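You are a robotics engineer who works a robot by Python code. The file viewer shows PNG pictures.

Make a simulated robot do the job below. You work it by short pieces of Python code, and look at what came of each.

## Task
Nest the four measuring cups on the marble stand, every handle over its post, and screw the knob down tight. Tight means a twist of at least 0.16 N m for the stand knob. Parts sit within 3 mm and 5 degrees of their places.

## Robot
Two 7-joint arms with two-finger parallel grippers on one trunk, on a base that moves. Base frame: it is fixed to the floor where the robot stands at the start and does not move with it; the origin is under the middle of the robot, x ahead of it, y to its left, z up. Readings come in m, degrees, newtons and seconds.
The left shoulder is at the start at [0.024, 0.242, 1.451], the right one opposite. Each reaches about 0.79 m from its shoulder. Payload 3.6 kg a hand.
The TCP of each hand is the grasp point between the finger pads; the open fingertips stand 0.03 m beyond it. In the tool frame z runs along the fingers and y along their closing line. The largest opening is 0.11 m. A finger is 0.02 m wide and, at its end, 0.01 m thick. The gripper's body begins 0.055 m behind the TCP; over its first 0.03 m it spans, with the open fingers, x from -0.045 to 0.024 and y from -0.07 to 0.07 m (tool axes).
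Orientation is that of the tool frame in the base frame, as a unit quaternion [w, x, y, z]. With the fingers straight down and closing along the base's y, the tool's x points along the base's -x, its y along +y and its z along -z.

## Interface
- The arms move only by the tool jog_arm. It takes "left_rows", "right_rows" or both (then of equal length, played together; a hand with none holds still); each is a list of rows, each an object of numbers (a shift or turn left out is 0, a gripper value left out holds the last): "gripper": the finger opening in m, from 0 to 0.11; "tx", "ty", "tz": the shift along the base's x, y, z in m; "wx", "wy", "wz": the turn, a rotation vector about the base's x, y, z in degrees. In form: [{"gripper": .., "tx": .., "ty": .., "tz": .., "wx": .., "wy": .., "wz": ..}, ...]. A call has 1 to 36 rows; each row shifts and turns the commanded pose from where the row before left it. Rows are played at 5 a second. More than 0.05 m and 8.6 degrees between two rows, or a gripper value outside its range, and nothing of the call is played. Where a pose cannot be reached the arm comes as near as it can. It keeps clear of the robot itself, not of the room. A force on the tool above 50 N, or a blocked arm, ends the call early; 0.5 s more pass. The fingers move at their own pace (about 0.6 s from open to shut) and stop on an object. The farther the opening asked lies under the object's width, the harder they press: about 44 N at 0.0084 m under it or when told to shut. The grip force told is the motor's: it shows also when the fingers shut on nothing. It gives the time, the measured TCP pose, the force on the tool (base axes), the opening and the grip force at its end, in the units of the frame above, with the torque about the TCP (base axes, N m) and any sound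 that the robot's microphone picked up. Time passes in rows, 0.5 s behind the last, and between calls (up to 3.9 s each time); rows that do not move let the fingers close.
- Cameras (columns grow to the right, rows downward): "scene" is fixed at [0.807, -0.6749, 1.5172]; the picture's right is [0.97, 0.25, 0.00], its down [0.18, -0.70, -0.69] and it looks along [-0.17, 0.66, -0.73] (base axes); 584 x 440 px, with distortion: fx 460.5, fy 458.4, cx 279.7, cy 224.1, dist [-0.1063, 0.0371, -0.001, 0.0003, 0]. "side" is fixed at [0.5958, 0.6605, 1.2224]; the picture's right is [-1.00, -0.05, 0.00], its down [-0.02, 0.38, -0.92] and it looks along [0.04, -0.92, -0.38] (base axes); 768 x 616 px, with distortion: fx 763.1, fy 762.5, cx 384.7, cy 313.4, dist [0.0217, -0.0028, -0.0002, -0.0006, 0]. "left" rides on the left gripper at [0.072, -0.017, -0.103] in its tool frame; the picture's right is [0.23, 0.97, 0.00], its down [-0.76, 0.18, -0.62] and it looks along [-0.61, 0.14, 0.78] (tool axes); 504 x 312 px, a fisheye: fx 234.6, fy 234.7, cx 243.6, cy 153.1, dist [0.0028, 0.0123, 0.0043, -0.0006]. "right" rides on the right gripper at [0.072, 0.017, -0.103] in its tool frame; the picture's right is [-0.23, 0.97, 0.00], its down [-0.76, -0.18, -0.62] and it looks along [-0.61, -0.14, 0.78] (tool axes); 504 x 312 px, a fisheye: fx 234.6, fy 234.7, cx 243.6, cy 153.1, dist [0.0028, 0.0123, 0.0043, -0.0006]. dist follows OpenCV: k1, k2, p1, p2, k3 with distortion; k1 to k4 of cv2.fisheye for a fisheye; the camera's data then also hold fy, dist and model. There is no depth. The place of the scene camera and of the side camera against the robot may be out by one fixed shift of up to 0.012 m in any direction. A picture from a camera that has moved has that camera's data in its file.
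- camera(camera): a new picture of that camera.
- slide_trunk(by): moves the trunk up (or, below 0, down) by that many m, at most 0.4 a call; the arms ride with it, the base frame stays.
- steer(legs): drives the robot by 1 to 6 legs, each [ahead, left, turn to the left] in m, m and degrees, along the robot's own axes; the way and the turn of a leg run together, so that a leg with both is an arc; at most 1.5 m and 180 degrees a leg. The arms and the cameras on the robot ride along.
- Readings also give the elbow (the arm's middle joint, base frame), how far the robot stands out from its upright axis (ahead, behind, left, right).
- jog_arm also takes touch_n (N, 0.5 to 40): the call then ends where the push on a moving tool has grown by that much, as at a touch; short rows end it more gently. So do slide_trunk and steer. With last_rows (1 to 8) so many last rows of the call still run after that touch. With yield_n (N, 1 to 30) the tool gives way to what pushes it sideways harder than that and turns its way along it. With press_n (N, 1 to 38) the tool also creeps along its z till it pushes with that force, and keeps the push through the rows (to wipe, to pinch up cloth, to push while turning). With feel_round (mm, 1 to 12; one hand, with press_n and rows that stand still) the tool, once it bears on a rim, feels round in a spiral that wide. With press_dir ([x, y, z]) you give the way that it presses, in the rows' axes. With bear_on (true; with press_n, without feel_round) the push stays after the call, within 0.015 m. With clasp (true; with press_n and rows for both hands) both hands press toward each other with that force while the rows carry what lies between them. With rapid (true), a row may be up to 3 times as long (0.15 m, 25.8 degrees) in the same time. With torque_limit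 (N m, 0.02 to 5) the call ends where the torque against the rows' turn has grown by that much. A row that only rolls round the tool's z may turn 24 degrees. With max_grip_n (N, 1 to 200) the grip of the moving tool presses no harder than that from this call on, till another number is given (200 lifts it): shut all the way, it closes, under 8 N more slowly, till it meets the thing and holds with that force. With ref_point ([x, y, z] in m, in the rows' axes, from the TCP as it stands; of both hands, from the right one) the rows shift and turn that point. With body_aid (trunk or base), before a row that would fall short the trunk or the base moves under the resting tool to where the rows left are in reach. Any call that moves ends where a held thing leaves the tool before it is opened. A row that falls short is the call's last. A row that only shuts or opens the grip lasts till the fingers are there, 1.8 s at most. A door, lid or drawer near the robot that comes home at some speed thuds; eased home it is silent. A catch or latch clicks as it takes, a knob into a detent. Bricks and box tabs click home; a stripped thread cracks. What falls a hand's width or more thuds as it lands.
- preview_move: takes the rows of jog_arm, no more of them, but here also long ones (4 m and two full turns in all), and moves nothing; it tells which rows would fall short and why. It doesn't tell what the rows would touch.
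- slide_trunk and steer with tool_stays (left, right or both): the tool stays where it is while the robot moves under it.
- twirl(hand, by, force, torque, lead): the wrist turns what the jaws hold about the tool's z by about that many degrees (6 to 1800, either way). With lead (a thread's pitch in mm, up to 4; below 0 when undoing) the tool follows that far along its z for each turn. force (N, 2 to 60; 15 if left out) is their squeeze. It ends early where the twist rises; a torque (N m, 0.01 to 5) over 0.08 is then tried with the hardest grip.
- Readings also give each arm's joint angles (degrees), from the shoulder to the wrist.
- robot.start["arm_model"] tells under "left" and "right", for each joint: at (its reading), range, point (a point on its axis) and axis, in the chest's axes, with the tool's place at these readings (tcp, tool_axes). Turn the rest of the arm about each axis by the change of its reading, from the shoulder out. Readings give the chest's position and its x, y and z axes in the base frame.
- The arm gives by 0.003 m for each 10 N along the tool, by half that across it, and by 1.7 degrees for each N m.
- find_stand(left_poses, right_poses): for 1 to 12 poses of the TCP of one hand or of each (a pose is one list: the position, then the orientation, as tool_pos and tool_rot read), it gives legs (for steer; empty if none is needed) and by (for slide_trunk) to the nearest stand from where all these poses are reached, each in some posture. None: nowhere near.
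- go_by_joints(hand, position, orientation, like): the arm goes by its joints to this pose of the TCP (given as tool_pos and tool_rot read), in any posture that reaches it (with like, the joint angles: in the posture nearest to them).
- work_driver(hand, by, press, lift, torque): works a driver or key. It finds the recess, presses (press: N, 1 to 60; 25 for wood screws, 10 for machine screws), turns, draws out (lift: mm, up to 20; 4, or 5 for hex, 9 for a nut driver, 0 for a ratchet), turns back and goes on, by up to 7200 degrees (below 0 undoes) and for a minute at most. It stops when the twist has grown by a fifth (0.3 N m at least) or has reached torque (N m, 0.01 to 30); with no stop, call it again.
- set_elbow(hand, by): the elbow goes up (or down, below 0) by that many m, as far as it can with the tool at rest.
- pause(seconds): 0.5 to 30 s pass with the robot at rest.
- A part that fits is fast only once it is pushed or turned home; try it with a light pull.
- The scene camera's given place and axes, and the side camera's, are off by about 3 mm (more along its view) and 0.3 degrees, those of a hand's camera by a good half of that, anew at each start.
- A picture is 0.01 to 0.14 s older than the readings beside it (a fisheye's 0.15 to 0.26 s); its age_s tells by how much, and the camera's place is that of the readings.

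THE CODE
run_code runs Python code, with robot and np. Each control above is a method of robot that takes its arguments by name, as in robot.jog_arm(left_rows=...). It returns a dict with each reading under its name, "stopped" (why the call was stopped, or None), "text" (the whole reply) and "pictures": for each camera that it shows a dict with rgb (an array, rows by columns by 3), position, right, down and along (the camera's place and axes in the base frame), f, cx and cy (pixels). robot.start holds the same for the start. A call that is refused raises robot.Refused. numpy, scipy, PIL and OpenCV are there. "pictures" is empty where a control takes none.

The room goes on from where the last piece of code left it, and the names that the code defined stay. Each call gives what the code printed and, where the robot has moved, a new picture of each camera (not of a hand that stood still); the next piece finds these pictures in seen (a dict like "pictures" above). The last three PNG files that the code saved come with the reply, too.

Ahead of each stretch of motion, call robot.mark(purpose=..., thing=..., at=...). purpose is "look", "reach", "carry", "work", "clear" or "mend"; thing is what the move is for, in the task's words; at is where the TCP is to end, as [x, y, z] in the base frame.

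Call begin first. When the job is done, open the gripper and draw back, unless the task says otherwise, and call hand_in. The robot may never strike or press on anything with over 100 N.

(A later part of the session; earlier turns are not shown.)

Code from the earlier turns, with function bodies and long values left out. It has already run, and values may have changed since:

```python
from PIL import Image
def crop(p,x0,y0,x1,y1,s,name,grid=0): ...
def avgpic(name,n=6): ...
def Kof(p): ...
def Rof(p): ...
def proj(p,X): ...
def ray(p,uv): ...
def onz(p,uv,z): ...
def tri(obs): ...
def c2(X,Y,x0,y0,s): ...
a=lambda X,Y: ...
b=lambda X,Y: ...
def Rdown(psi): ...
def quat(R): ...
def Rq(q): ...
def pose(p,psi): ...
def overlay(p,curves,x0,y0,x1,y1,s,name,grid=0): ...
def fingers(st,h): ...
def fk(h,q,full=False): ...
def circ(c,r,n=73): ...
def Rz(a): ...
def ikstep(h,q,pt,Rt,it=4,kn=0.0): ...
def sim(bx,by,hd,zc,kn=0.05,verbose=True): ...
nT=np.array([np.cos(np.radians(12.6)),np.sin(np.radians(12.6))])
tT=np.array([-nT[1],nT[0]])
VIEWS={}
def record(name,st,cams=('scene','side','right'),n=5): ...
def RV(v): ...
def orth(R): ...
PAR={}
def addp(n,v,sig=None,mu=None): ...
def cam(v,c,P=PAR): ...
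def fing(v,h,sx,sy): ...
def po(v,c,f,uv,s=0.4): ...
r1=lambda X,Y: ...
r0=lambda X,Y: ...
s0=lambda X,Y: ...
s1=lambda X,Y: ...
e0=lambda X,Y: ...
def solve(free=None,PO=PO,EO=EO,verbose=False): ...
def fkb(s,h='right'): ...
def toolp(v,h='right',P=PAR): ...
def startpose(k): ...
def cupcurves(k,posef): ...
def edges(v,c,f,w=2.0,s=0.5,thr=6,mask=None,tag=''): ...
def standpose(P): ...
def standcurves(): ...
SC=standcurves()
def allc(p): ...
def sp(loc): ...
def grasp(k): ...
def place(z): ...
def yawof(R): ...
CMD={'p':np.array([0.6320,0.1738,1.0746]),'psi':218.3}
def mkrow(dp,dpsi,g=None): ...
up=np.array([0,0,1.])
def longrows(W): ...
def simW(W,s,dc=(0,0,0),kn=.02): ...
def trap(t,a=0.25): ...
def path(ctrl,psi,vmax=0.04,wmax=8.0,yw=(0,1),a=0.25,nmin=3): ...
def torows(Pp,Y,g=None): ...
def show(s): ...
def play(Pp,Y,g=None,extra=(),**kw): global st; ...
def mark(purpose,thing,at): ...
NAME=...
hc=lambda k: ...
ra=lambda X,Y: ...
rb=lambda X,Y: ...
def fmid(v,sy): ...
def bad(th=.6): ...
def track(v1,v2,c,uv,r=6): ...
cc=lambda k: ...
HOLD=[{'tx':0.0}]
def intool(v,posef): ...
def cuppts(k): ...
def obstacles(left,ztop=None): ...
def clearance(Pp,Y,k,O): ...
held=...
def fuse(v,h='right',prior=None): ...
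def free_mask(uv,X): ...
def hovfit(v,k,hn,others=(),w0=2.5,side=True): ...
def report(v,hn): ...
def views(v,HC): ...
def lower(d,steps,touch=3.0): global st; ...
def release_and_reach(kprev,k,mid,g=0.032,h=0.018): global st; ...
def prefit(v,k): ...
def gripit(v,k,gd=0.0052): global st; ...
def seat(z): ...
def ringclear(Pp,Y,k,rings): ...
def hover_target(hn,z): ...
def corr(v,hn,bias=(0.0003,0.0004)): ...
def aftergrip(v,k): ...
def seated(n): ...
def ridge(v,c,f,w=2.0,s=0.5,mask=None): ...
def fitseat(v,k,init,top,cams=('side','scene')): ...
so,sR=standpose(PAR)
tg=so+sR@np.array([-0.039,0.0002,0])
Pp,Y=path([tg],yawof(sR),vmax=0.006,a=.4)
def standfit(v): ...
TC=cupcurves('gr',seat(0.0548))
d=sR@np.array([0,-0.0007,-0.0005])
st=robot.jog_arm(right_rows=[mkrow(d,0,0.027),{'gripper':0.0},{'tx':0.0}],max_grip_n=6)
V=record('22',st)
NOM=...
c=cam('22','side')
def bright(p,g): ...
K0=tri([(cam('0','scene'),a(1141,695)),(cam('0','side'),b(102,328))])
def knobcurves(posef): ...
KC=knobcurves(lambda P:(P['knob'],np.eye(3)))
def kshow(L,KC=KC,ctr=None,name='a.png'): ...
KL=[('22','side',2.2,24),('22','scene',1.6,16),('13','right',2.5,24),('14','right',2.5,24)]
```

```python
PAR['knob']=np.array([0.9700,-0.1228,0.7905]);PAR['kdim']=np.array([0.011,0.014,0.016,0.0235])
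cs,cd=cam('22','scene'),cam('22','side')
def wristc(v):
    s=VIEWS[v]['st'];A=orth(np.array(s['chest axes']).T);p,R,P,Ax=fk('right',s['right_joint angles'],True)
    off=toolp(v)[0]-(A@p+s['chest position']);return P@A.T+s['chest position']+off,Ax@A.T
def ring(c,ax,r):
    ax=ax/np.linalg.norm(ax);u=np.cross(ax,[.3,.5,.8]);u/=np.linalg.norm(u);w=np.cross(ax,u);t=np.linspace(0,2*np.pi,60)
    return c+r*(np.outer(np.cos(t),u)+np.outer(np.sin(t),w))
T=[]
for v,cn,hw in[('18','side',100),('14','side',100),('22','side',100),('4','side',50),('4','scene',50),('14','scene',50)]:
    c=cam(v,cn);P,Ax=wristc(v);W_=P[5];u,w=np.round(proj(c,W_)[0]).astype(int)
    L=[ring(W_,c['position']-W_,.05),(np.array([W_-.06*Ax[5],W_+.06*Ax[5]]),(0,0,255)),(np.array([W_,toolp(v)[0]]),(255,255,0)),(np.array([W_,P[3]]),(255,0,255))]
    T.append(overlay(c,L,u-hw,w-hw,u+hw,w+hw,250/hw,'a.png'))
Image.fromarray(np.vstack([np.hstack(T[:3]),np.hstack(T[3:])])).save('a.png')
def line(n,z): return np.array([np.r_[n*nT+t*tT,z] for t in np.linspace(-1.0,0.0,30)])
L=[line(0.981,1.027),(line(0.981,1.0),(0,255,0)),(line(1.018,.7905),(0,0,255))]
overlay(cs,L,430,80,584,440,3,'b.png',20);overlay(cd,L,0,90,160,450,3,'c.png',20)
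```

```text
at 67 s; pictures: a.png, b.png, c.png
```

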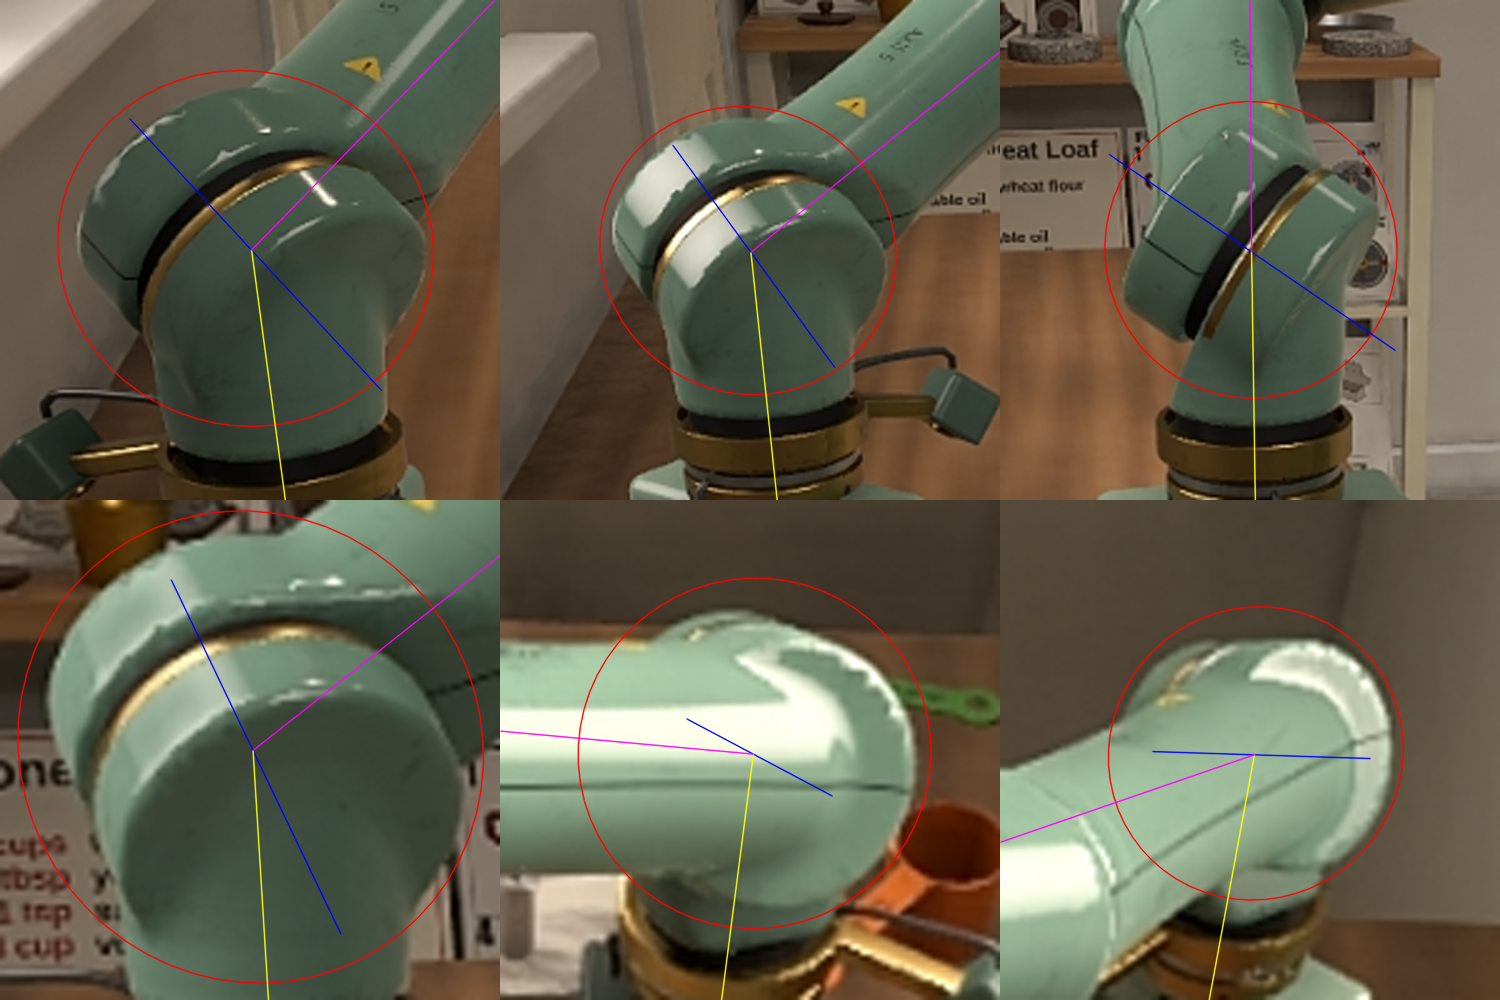

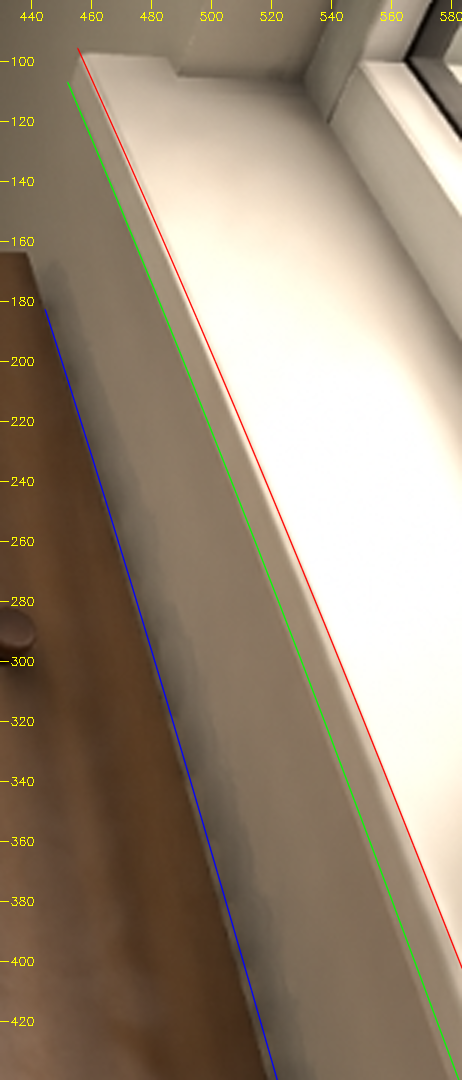

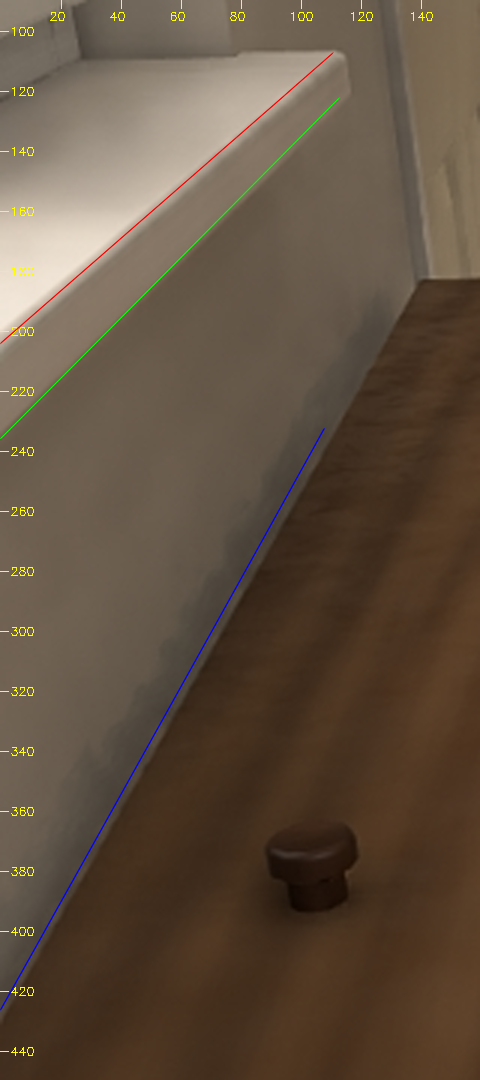

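```python
HANDPTS=np.array([[x,y,z] for x in(-.026,.026) for y in(-.072,.072) for z in(-.055,-.085,-.115)]+[[-.047,y,z] for y in(-.022,.022) for z in(-.06,-.11,-.14)]+[[x,y,z] for x in(.07,.112) for y in(0,.045) for z in(-.09,-.115,-.14)])
def sillclear(Pp,Y):
    m=9;mw=9
    def dist(X):
        n=X[:,:2]@nT;a=0.979-n;b=np.maximum(np.maximum(0.998-X[:,2],X[:,2]-1.028),0)
        return np.minimum(np.hypot(np.maximum(a,0),b),1.015-n).min()
    for p,y in zip(Pp,Y):
        m=min(m,dist(HANDPTS@Rdown(y).T+p));mw=min(mw,dist(np.array([p+.19*up]))-.047)
    return m,mw
CMD['p']=toolp('22')[0].copy();p0=CMD['p']
kg=PAR['knob']+[0,0,0.038];tg=kg+0.029*up-np.r_[nT,0]*0.001
Pp,Y=path([p0+.04*up,p0+[.04,-.005,.065],tg+[-.1,.03,.05],tg+[-.012,0.002,.012],tg],148,vmax=0.04,wmax=8.5,yw=(.13,.97),a=.12);print(len(Y));print((Pp-p0)[:9],Y[:9]);print((Pp-tg)[-6:])
sc_=sillclear(Pp,Y);print(sc_)
rows=torows(Pp,Y,0.034)
for r in rows[9:]:r['gripper']=0.052
pv=robot.preview_move(right_rows=rows)['text'];print(pv)
simW([(Pp[i],Y[i]) for i in(10,20,len(Y)-1)]+[(kg,148),(np.r_[so[:2],.925],175),(np.r_[so[:2],.905],175),(np.r_[so[:2],.905],-60)],st)
```

```text
37
[[ 0.      0.      0.    ]
 [ 0.     -0.      0.0014]
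 [ 0.0001 -0.      0.0056]
 [ 0.0008 -0.0001  0.0125]
 [ 0.0027 -0.0005  0.022 ]
 [ 0.0074 -0.0015  0.0328]
 [ 0.0152 -0.0037  0.0416]
 [ 0.0252 -0.007   0.0473]
 [ 0.036  -0.0111  0.0504]] [-72.3835 -72.3835 -72.3835 -72.3835 -72.3835 -72.2867 -70.7368 -67.2966 -61.9663]
[[-0.0282  0.0081  0.0172]
 [-0.018   0.0048  0.012 ]
 [-0.0098  0.0023  0.0073]
 [-0.0042  0.0009  0.0035]
 [-0.001   0.0002  0.0009]
 [ 0.      0.      0.    ]]
(np.float64(0.011247258950833686), np.float64(0.01623068745829495))
every row is in reach
[ 0.7223 -0.0079  0.9351] -46 [  75.   84.  -85.  130. -131.   94.  104.] 0.0 0.0 [ 0.67 -0.29  1.19]
[ 0.8264 -0.0642  0.9161] 40 [  76.   85.  -87.  107. -123.   88.   -4.] 0.0 0.0 [ 0.67 -0.29  1.19]
[ 0.969  -0.123   0.8575] 148 [  76.   67.  -92.   55. -107.   80. -145.] 0.0 0.0 [ 0.72 -0.21  1.15]
[ 0.97   -0.1228  0.8285] 148 [  72.   63.  -92.   50. -104.   76. -146.] 0.0 0.0 [ 0.72 -0.2   1.14]
[ 0.6762 -0.0235  0.925 ] 175 [  77.   87.  -92.  139. -135.   91. -110.] 0.0 0.0 [ 0.66 -0.3   1.19]
[ 0.6762 -0.0235  0.905 ] 175 [  72.   86.  -92.  137. -137.   87. -108.] 0.0 0.0 [ 0.66 -0.3   1.19]
[ 0.6762 -0.0235  0.905 ] -60 [  64.   86.  -84.  137. -137.   88.  127.] 0.0 0.0 [ 0.66 -0.3   1.18]
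at 67 s; pictures: scene, side
```

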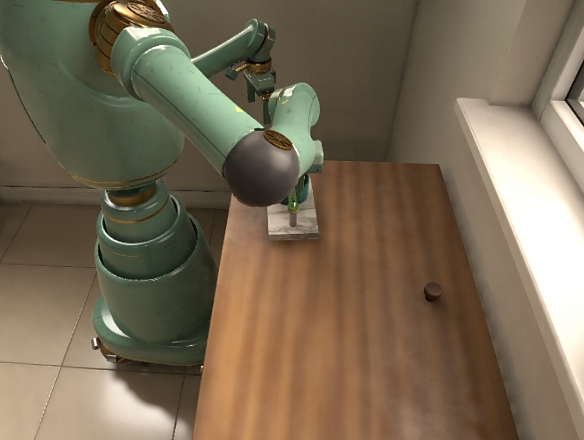

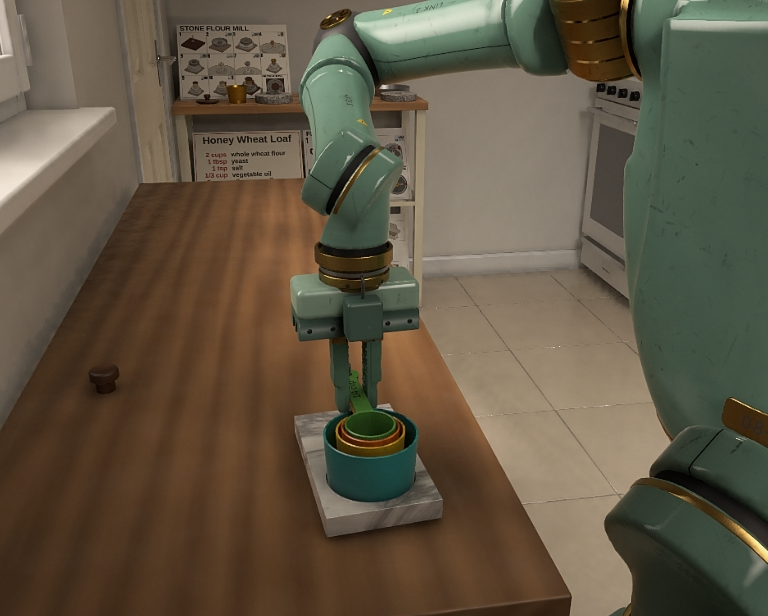

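```python
Pp,Y=path([p0+.04*up,p0+[.04,-.005,.06],tg+[-.1,.03,.025],tg+[-.012,0.002,.006],tg],144,vmax=0.04,wmax=8.55,yw=(.12,.975),a=.12);print(len(Y),abs(np.diff(Y)).max());print((Pp-p0)[:8],Y[:8])
sc_=sillclear(Pp,Y);print(sc_)
rows=torows(Pp,Y,0.032)
for r in rows[9:]:r['gripper']=0.052
pv=robot.preview_move(right_rows=rows)['text'];print(pv)
if pv.startswith('every') and min(sc_)>0.012 and len(rows)<36:
    mark('clear','handles of the four measuring cups',p0)
    st=robot.jog_arm(right_rows=[{'gripper':0.032}],max_grip_n=25);show(st)
    mark('reach','stand knob',kg)
    st=robot.jog_arm(right_rows=rows+HOLD);CMD['p']=Pp[-1].copy();CMD['psi']=float(Y[-1]);show(st)
    V=record('23',st);fuse('23',prior=CMD['p'])
    kshow([('23','side',2.2,24),('23','scene',1.6,16),('23','right',1.8,48)])
    c=cam('23','side');overlay(c,[f(PAR,c) for f in NOM+TC],300,340,440,510,6,'b.png',10)
```

```text
36 8.506895083180154
[[ 0.      0.      0.    ]
 [ 0.     -0.      0.0014]
 [ 0.0002 -0.      0.0058]
 [ 0.0008 -0.0001  0.013 ]
 [ 0.0031 -0.0005  0.0228]
 [ 0.0085 -0.0018  0.0334]
 [ 0.0175 -0.0044  0.0411]
 [ 0.0283 -0.0081  0.045 ]] [-72.3835 -72.3835 -72.3835 -72.3835 -72.3835 -71.7771 -69.3134 -64.9545]
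(np.float64(0.012574574387497182), np.float64(0.01623068745829495))
every row is in reach
stopped None t 67.6 pos [0.6642, 0.0147, 0.8817] cmd [0.6644 0.0129 0.8832] yaw -72.43 -72.38 z [-0.0032  0.0024 -1.    ]
 F [0.2, 0.3, 0.9] T [-0.02, -0.02, -0.02] open 0.0318 0.1 q [66.8, 76.5, -89.1, 135.2, -142.4, 89.6, 146.4] el [0.6861, -0.2576, 1.1582] chest [0.2706, 0.0952, 1.211]
{'left_mean force': [0.08, 0.08, 0.06], 'right_mean force': [0.35, -0.03, 0.69], "right joints allow a turn about the tool's z of": [30.0, -330.0]}
stopped None t 75.0 pos [0.9695, -0.1211, 0.8567] cmd [ 0.969  -0.123   0.8575] yaw 143.75 144.0 z [-0.0038  0.0012 -1.    ]
 F [0.3, 0.2, 1.4] T [0.01, 0.03, 0.0] open 0.0518 0.1 q [76.7, 66.2, -92.9, 54.4, -106.5, 80.2, -141.5] el [0.7169, -0.2084, 1.1563] chest [0.2706, 0.0951, 1.2115]
{"right joints allow a turn about the tool's z of": [310.0, -30.0]}
at 75 s; pictures: scene, right, side, a.png, b.png
```

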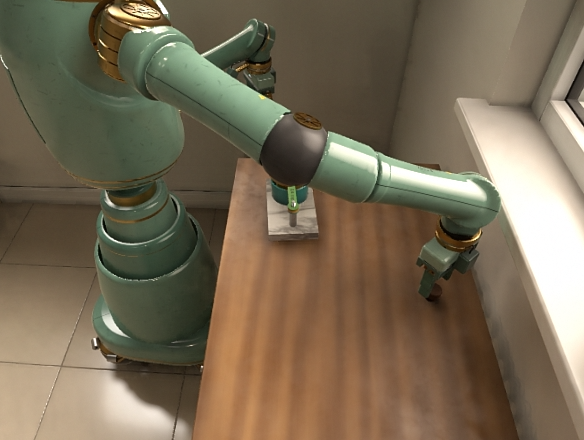

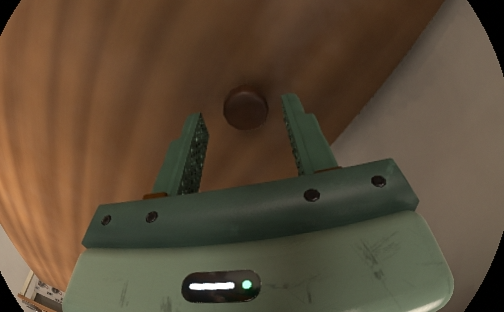

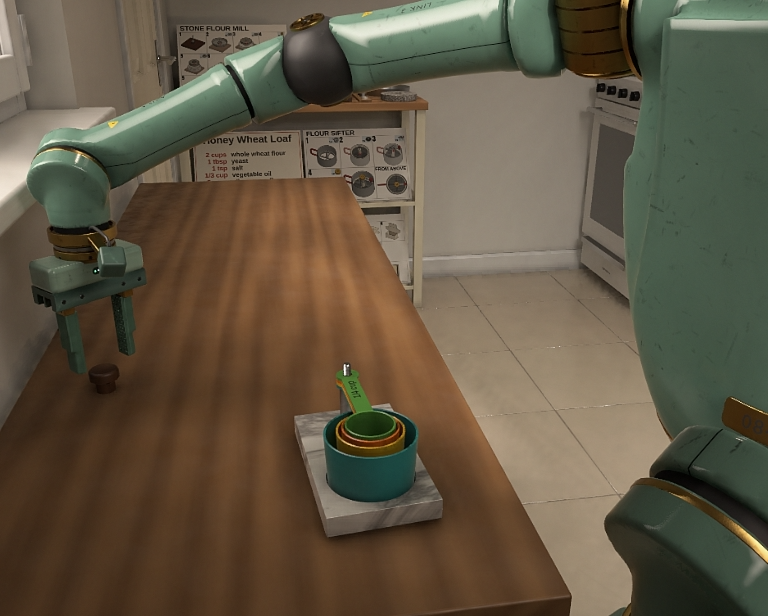

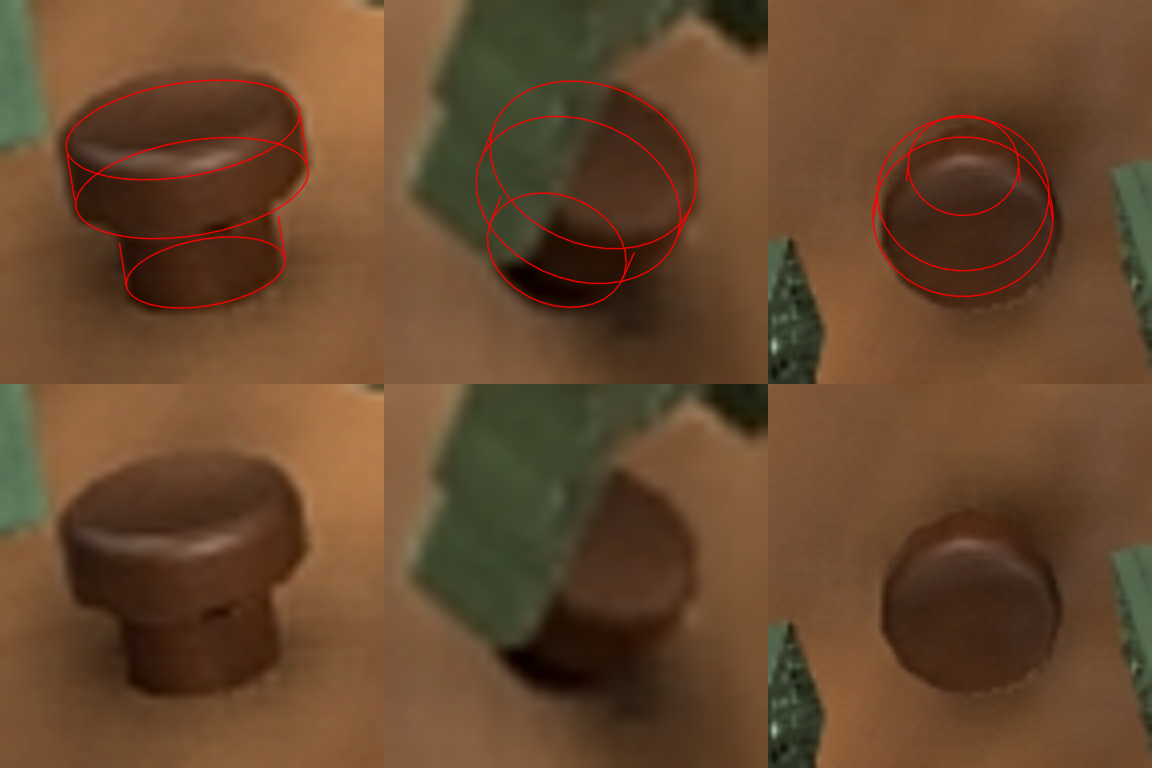

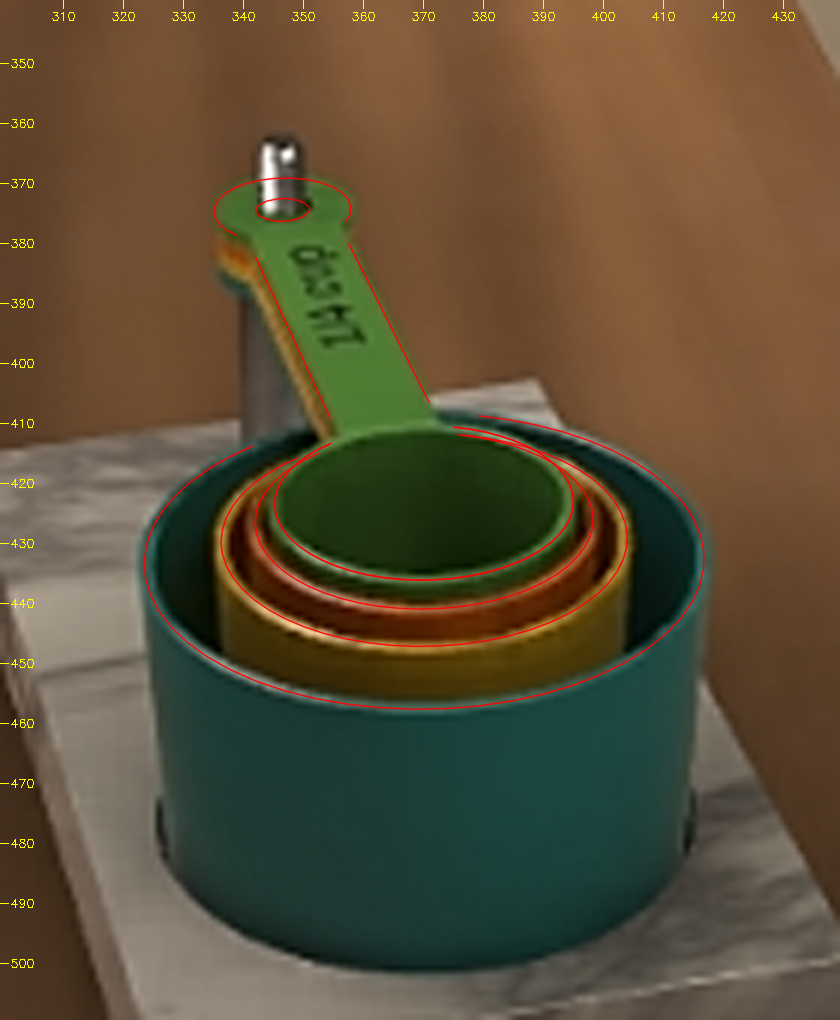

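```python
def kedges(v,cn,KC,w,mask=None,stem=False):
    E=[];m0=(lambda uv,X:np.ones(len(uv),bool)) if mask is None else mask
    E.append(edges(v,cn,KC['m'],w=w,thr=2,mask=lambda uv,X:(KC['m'].near>.35)&m0(uv,X)&(not stem)))
    E.append(edges(v,cn,KC['t'],w=w,thr=2,mask=lambda uv,X:(KC['t'].near<.1)&m0(uv,X)&(not stem)))
    if stem:
        E.append(edges(v,cn,KC['b'],w=w,thr=2,mask=lambda uv,X:(KC['b'].near>.1)&m0(uv,X)))
        for k in('s+','s-','h+','h-'):E.append(edges(v,cn,KC[k],w=w,thr=2,mask=m0))
    return E
addp('knob',PAR['knob'],[.002,.002,.0005]);addp('kdim',[0.011,0.0145,0.016,0.0245],[.0005,.0004,.0005,.0004])
for w in(3,1.2):
    E=kedges('23','right',KC,w)+kedges('22','side',KC,1.2,stem=True)+kedges('22','scene',KC,1,stem=True)+kedges('13','right',KC,1.2,stem=True)
    SG,cost=solve(['knob','kdim','n23right'],PO=[],EO=E)
tp,tR=toolp('23');print(cost,PAR['knob'],PAR['kdim'],tp,'knob in tool',tR.T@(PAR['knob']-tp),tR[:,2])
kshow([('22','side',2.2,24),('22','scene',1.6,16),('13','right',2.5,24),('23','right',1.8,32)])
```

```text
27.83888746565545 [ 0.9702 -0.1228  0.7894] [0.0109 0.0146 0.0163 0.0244] [ 0.9667 -0.1215  0.8573] knob in tool [-0.004   0.0012  0.0678] [-0.0052  0.0014 -1.    ]
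at 75 s; pictures: a.png
```

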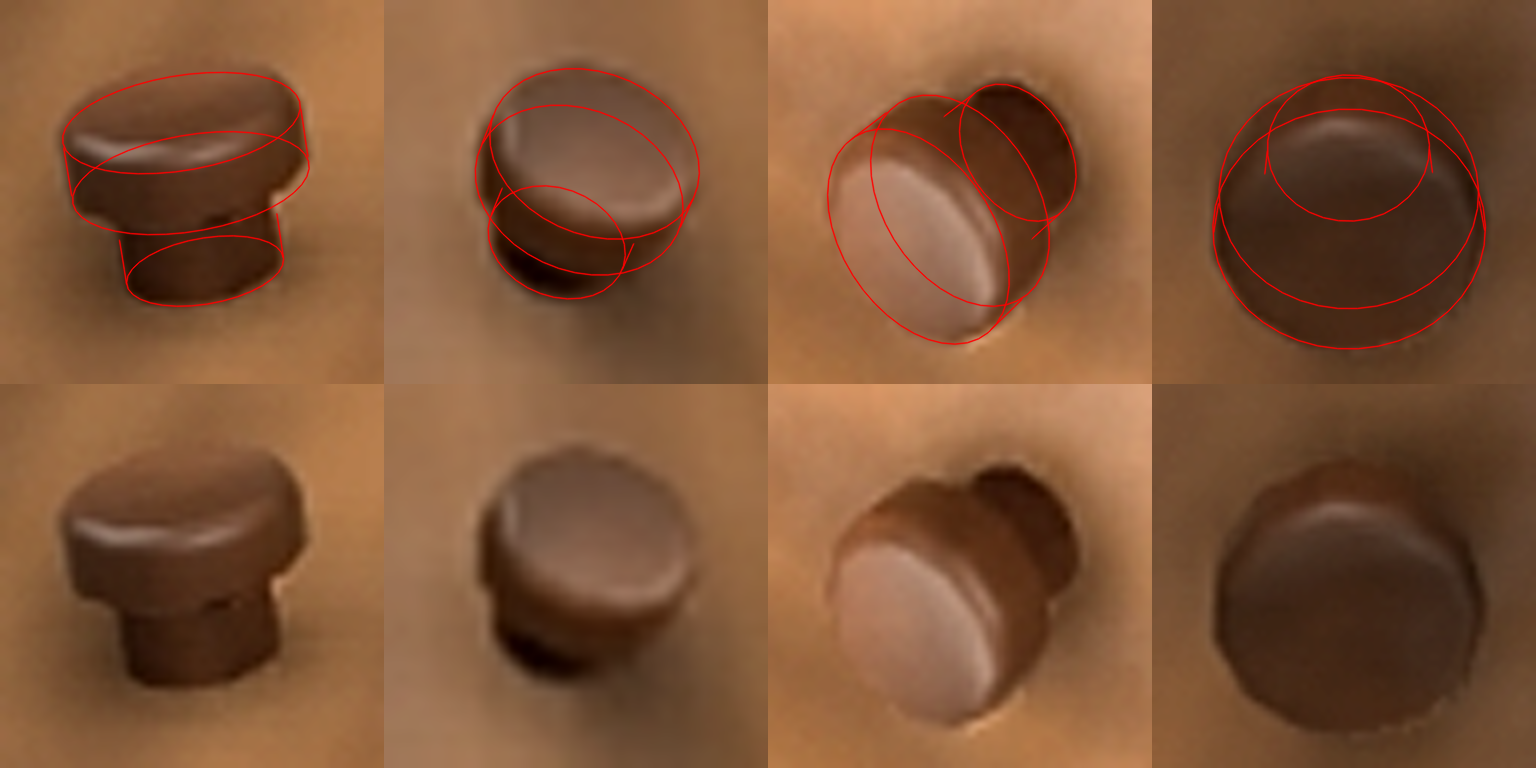

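```python
CMD['p']=tp.copy();kg=np.array([0.9699,-0.1227,0.8283])
Pp,Y=path([kg+0.016*up,kg],CMD['psi'],vmax=0.011,a=.4);print(len(Y),sillclear(Pp,Y))
mark('reach','stand knob',kg);play(Pp,Y,0.046,extra=HOLD)
V=record('24',st);fuse('24',prior=CMD['p'])
kmask=lambda uv,X:(uv[:,0]>212)&(uv[:,0]<279)
for w in(3,1.2):
    E=kedges('24','right',KC,w,mask=kmask);SG,cost=solve(['n24right'],PO=[],EO=E)
tp,tR=toolp('24');print(cost,tp,'knob in tool',tR.T@(PAR['knob']-tp),tR[:,2])
kshow([('24','right',1.8,48)])
def fingersv(v):
    p,R=toolp(v);return fingers({'right_tool_pos':p,'right_tool_rot':quat(R),'right_opening':VIEWS[v]['st']['right_opening']},'right')
c=bright(cam('24','side'),1.8);overlay(c,fingersv('24'),50,330,160,410,8,'b.png',10)
```

```text
5 (np.float64(0.014471141992622257), np.float64(0.012224508314964619))
stopped None t 76.2 pos [0.9711, -0.1237, 0.828] cmd [ 0.9699 -0.1227  0.8283] yaw 143.89 144.0 z [-0.0007  0.0044 -1.    ]
 F [0.5, -0.8, 0.1] T [-0.01, 0.03, 0.02] open 0.0458 0.1 q [72.4, 63.0, -91.9, 48.7, -103.4, 76.1, -143.0] el [0.72, -0.1937, 1.1369] chest [0.2705, 0.0951, 1.2116]
{"right joints allow a turn about the tool's z of": [320.0, -30.0]}
16.009673288700803 [ 0.9699 -0.1238  0.828 ] knob in tool [0.0003 0.001  0.0386] [-0.0007  0.0025 -1.    ]
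at 76 s; pictures: scene, right, side, a.png, b.png
```

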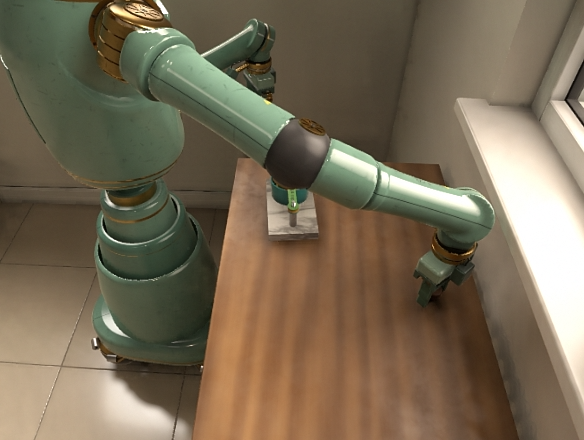

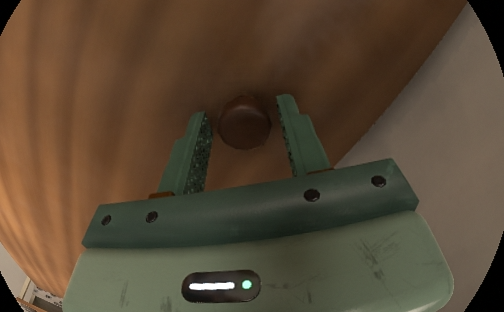

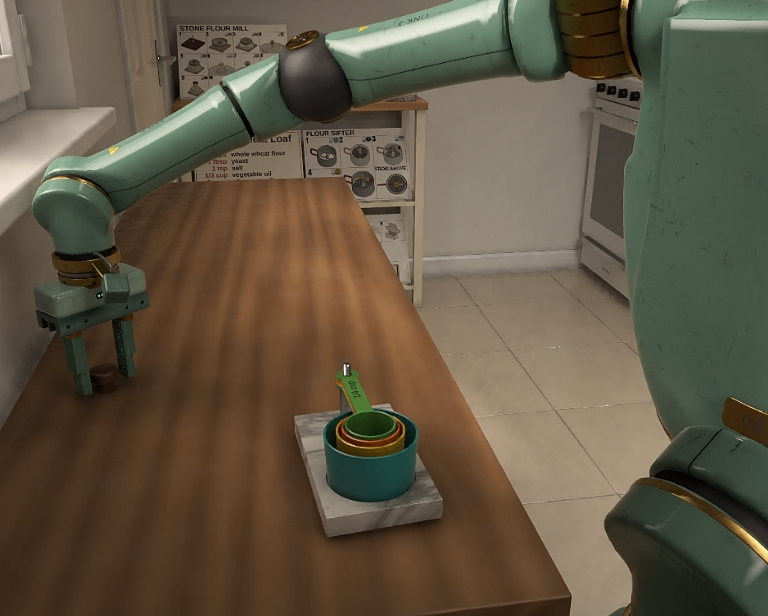

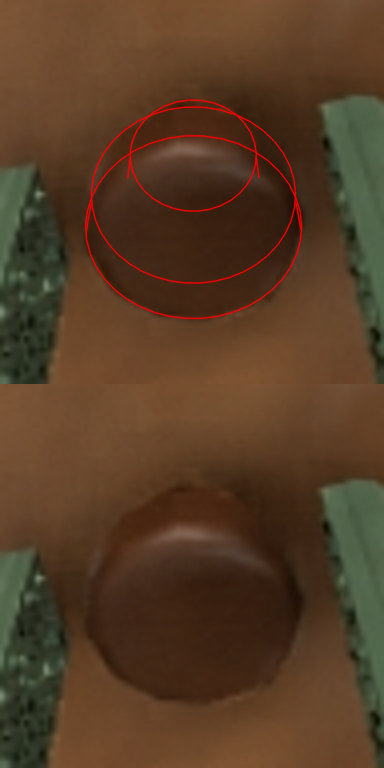

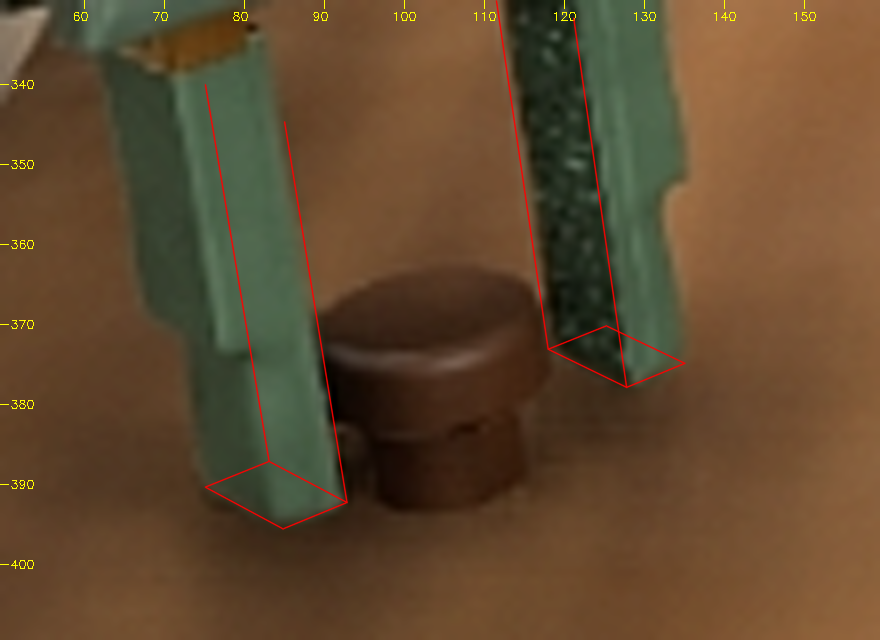

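```python
CMD['p']=tp.copy()
mark('reach','stand knob',CMD['p'])
st=robot.jog_arm(right_rows=[{'gripper':0.0},{'tx':0.0}],max_grip_n=25);show(st)
V=record('25',st);fuse('25',prior=CMD['p'])
addp('k25',[0,0.0003,0.0386,0,0,0],[.002,.001,.0003,.003,.003,.001])
def knobfit(v,n):
    K=knobcurves(held(v,n))
    for w in(2.5,1.2):
        E=kedges(v,'right',K,w,mask=lambda uv,X:(uv[:,0]>224)&(uv[:,0]<263));SG,cost=solve([n],PO=[],EO=E)
    print('knob in hand',cost,PAR[n]);return K
K=knobfit('25','k25')
kshow([('25','side',2.2,24),('25','scene',1.6,16),('25','right',1.8,48)],K)
```

```text
stopped None t 77.7 pos [0.9714, -0.1233, 0.8277] cmd [ 0.9699 -0.1238  0.828 ] yaw 143.89 144.0 z [-0.0038  0.0012 -1.    ]
 F [-0.6, -0.8, 0.2] T [0.01, 0.0, 0.02] open 0.0323 26.3 q [72.4, 62.8, -91.9, 48.2, -103.3, 76.4, -143.4] el [0.7175, -0.1927, 1.139] chest [0.2706, 0.0951, 1.2115]
{'left_mean force': [0.05, 0.04, -0.04], 'right_mean force': [0.11, -0.26, 0.14], "right joints allow a turn about the tool's z of": [320.0, -30.0]}
knob in hand 11.960409434908765 [-0.0004  0.0001  0.0382  0.0004 -0.0007  0.    ]
at 78 s; pictures: scene, right, side, a.png
```

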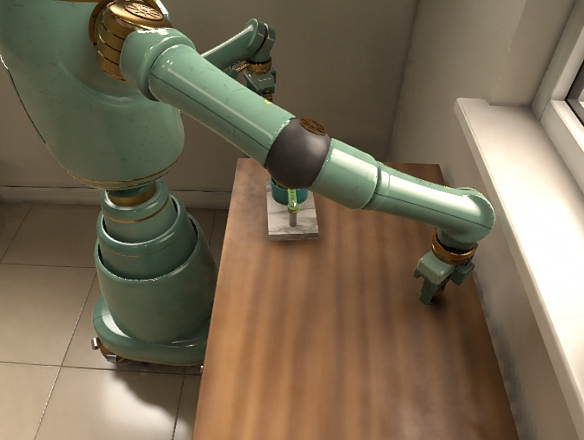

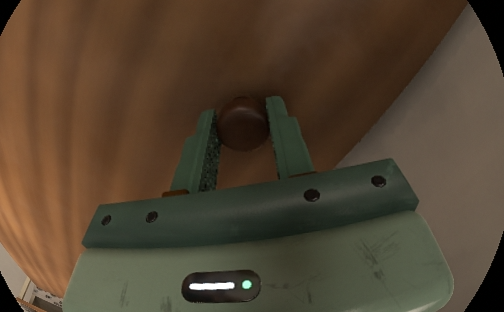

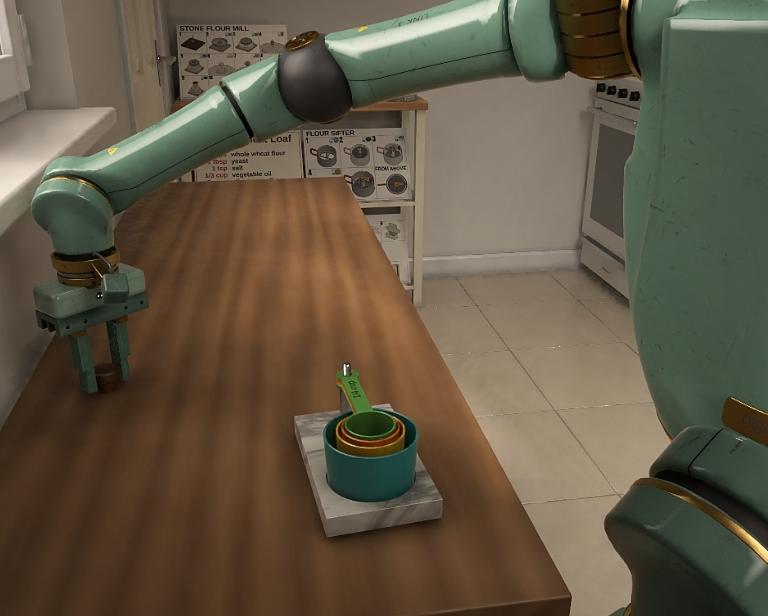

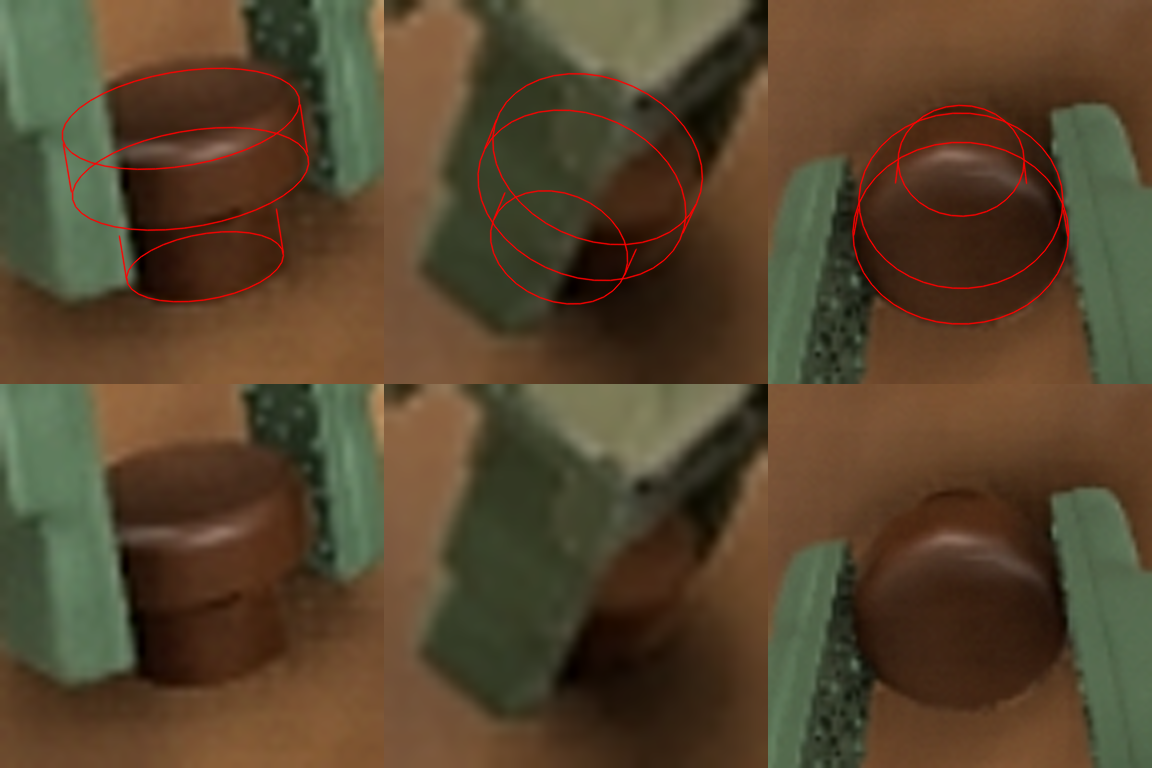

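```python
p0=CMD['p'];tg=so-Rdown(144)@PAR['k25'][:3];tg[2]=0.9226
Pp,Y=path([p0+[-.003,0,.025],p0+[-.09,.01,.08],tg+[.06,-.02,.04],tg+[0,0,.035],tg],144,vmax=0.036,a=.33);print(len(Y));print((Pp-tg)[-6:])
sc_=sillclear(Pp,Y);print(sc_)
pv=robot.preview_move(right_rows=torows(Pp,Y))['text'];print(pv)
if pv.startswith('every') and min(sc_)>0.011:
    mark('carry','stand knob',[tg[0],tg[1],0.914]);play(Pp,Y,extra=HOLD)
    V=record('26',st);fuse('26',prior=CMD['p']);addp('k26',PAR['k25'],[.002,.001,.0003,.003,.003,.001]);K=knobfit('26','k26')
    c=cam('26','right');overlay(c,[f(PAR,c) for f in K.values()]+[(f(PAR,c),(0,255,0)) for f in list(SC.values())+NOM+TC],130,0,370,190,5,'b.png',10)
    kshow([('26','side',1.8,32),('26','scene',1.6,16)],K,ctr=so+[0,0,.072])
```

```text
17
[[ 0.0579 -0.022   0.0316]
 [ 0.0306 -0.0112  0.033 ]
 [ 0.0105 -0.0037  0.026 ]
 [ 0.0017 -0.0006  0.0129]
 [ 0.0001 -0.      0.0033]
 [ 0.      0.      0.    ]]
(np.float64(0.023814080265415146), np.float64(0.012452323243406102))
every row is in reach
stopped None t 81.4 pos [0.6783, -0.0223, 0.9213] cmd [ 0.6759 -0.0234  0.9226] yaw 144.0 144.0 z [-0.0019  0.0006 -1.    ]
 F [-1.0, 0.1, -0.1] T [-0.01, 0.02, 0.0] open 0.0323 25.8 q [74.3, 87.1, -90.2, 138.6, -135.1, 90.3, -78.7] el [0.66, -0.3003, 1.1927] chest [0.2705, 0.0951, 1.2116]
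{"right joints allow a turn about the tool's z of": [250.0, -90.0]}
knob in hand 11.803918520868605 [-0.0003  0.0001  0.0375  0.0005 -0.0017 -0.    ]
at 81 s; pictures: scene, right, side, b.png, a.png
```

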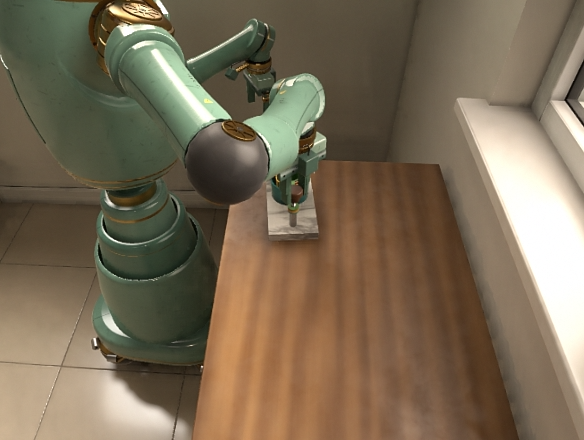

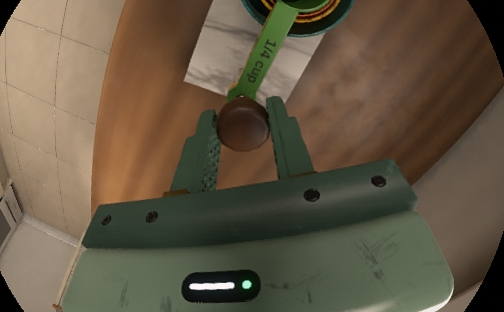

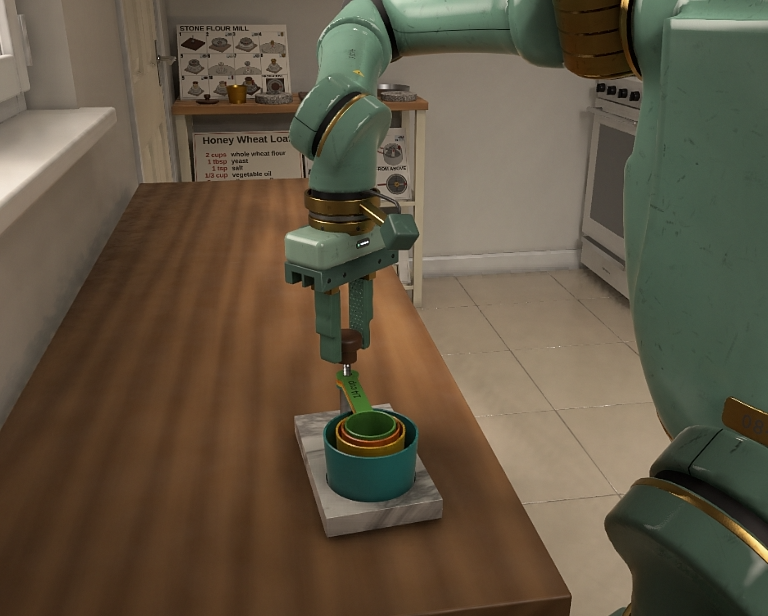

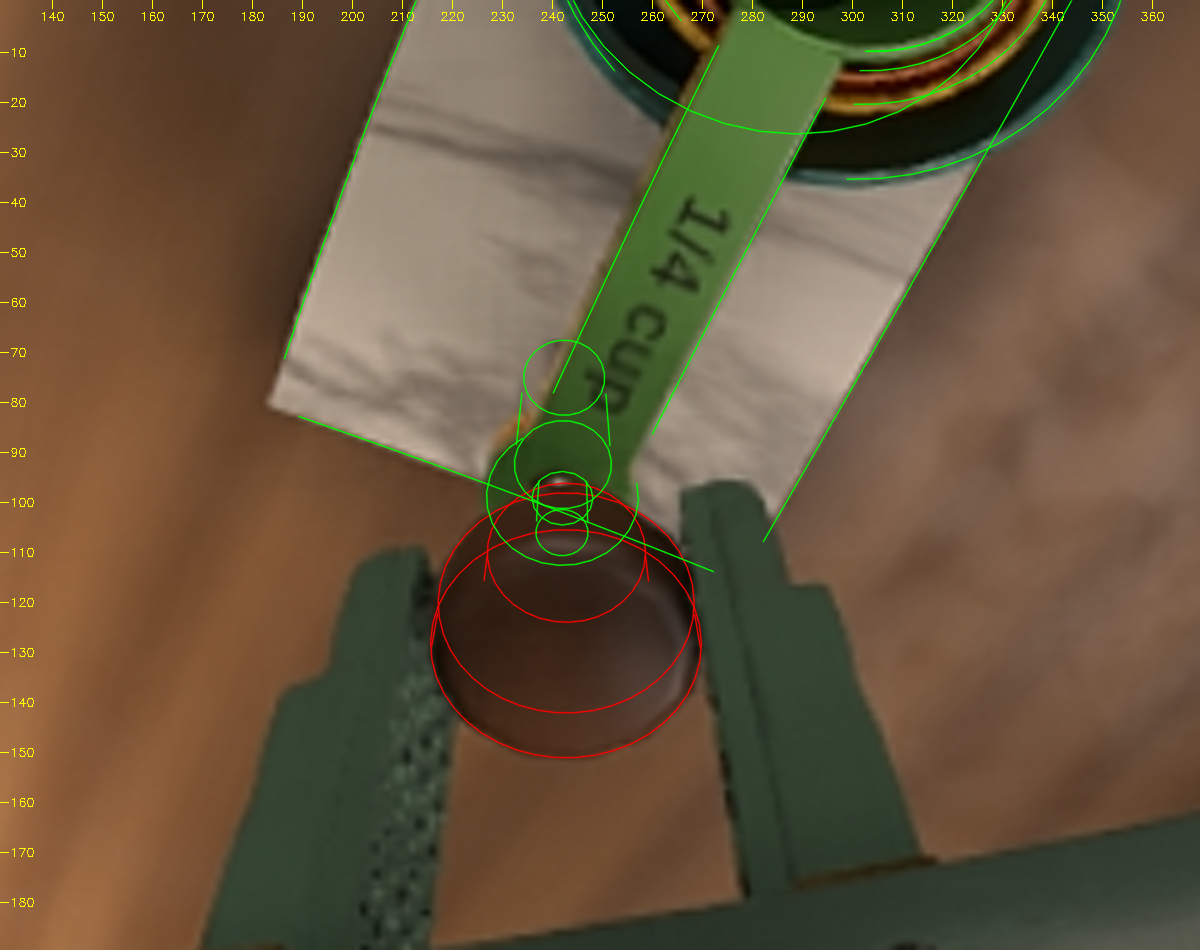

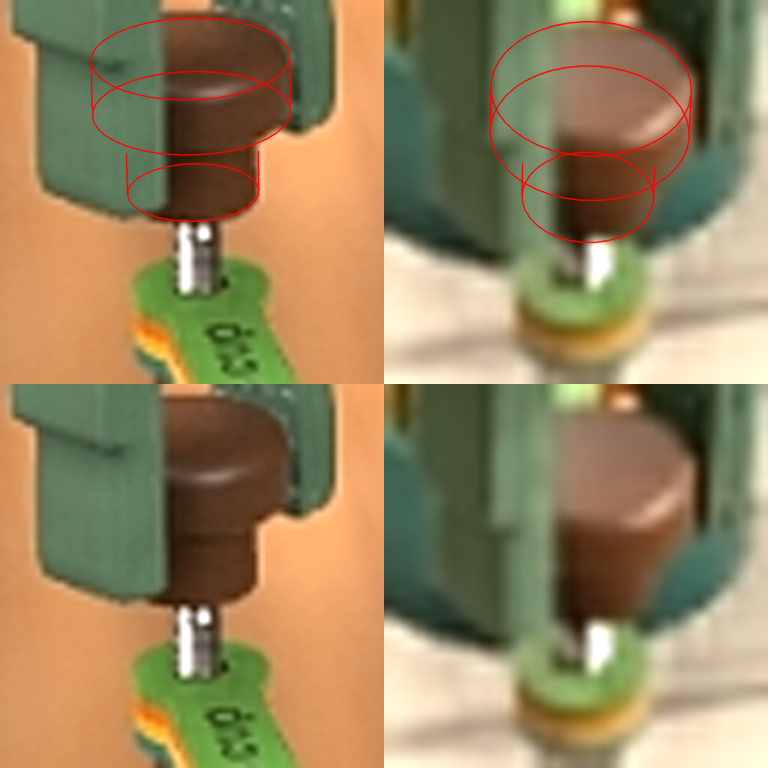

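```python
def smask(uv,X):
    u,v=uv.T;return (((u<222)&(v<100))|((u>288)&(v>36)&(v<98)))
for w in(2.5,1.2):
    E=[edges('26','right',SC[n],w=w,s=.4,mask=smask) for n in('s+','s-','a')]
    E+=[edges('26','right',TC[3],w=w,s=.8,mask=lambda uv,X:(uv[:,1]>38))]
    E+=kedges('26','right',K,1.2,mask=lambda uv,X:(uv[:,0]>224)&(uv[:,0]<263))
    E+=kedges('26','side',K,1.5,stem=True,mask=lambda uv,X:uv[:,0]>351)
    SG,cost=solve(['n26right','k26'],PO=[],EO=E)
tp,tR=toolp('26');ko,kR=held('26','k26')(PAR);print(cost,'tool',tp,tR[:,2],'k',PAR['k26'],'knob-post',ko-so,'axis-post',tp+tR[:,2]*.038-so)
kshow([('26','side',1.8,32),('26','scene',1.6,16)],K,ctr=so+[0,0,.072])
c=cam('26','right');overlay(c,[f(PAR,c) for f in K.values()]+[(f(PAR,c),(0,255,0)) for f in list(SC.values())+NOM+TC],170,20,330,160,6,'b.png',10)
```

```text
16.751077359290562 tool [ 0.6766 -0.023   0.9224] [-0.0002  0.0001 -1.    ] k [-0.0005 -0.      0.0379  0.0007 -0.0015 -0.    ] knob-post [0.0008 0.0003 0.0723] axis-post [0.0004 0.0006 0.0722]
at 81 s; pictures: a.png, b.png
```

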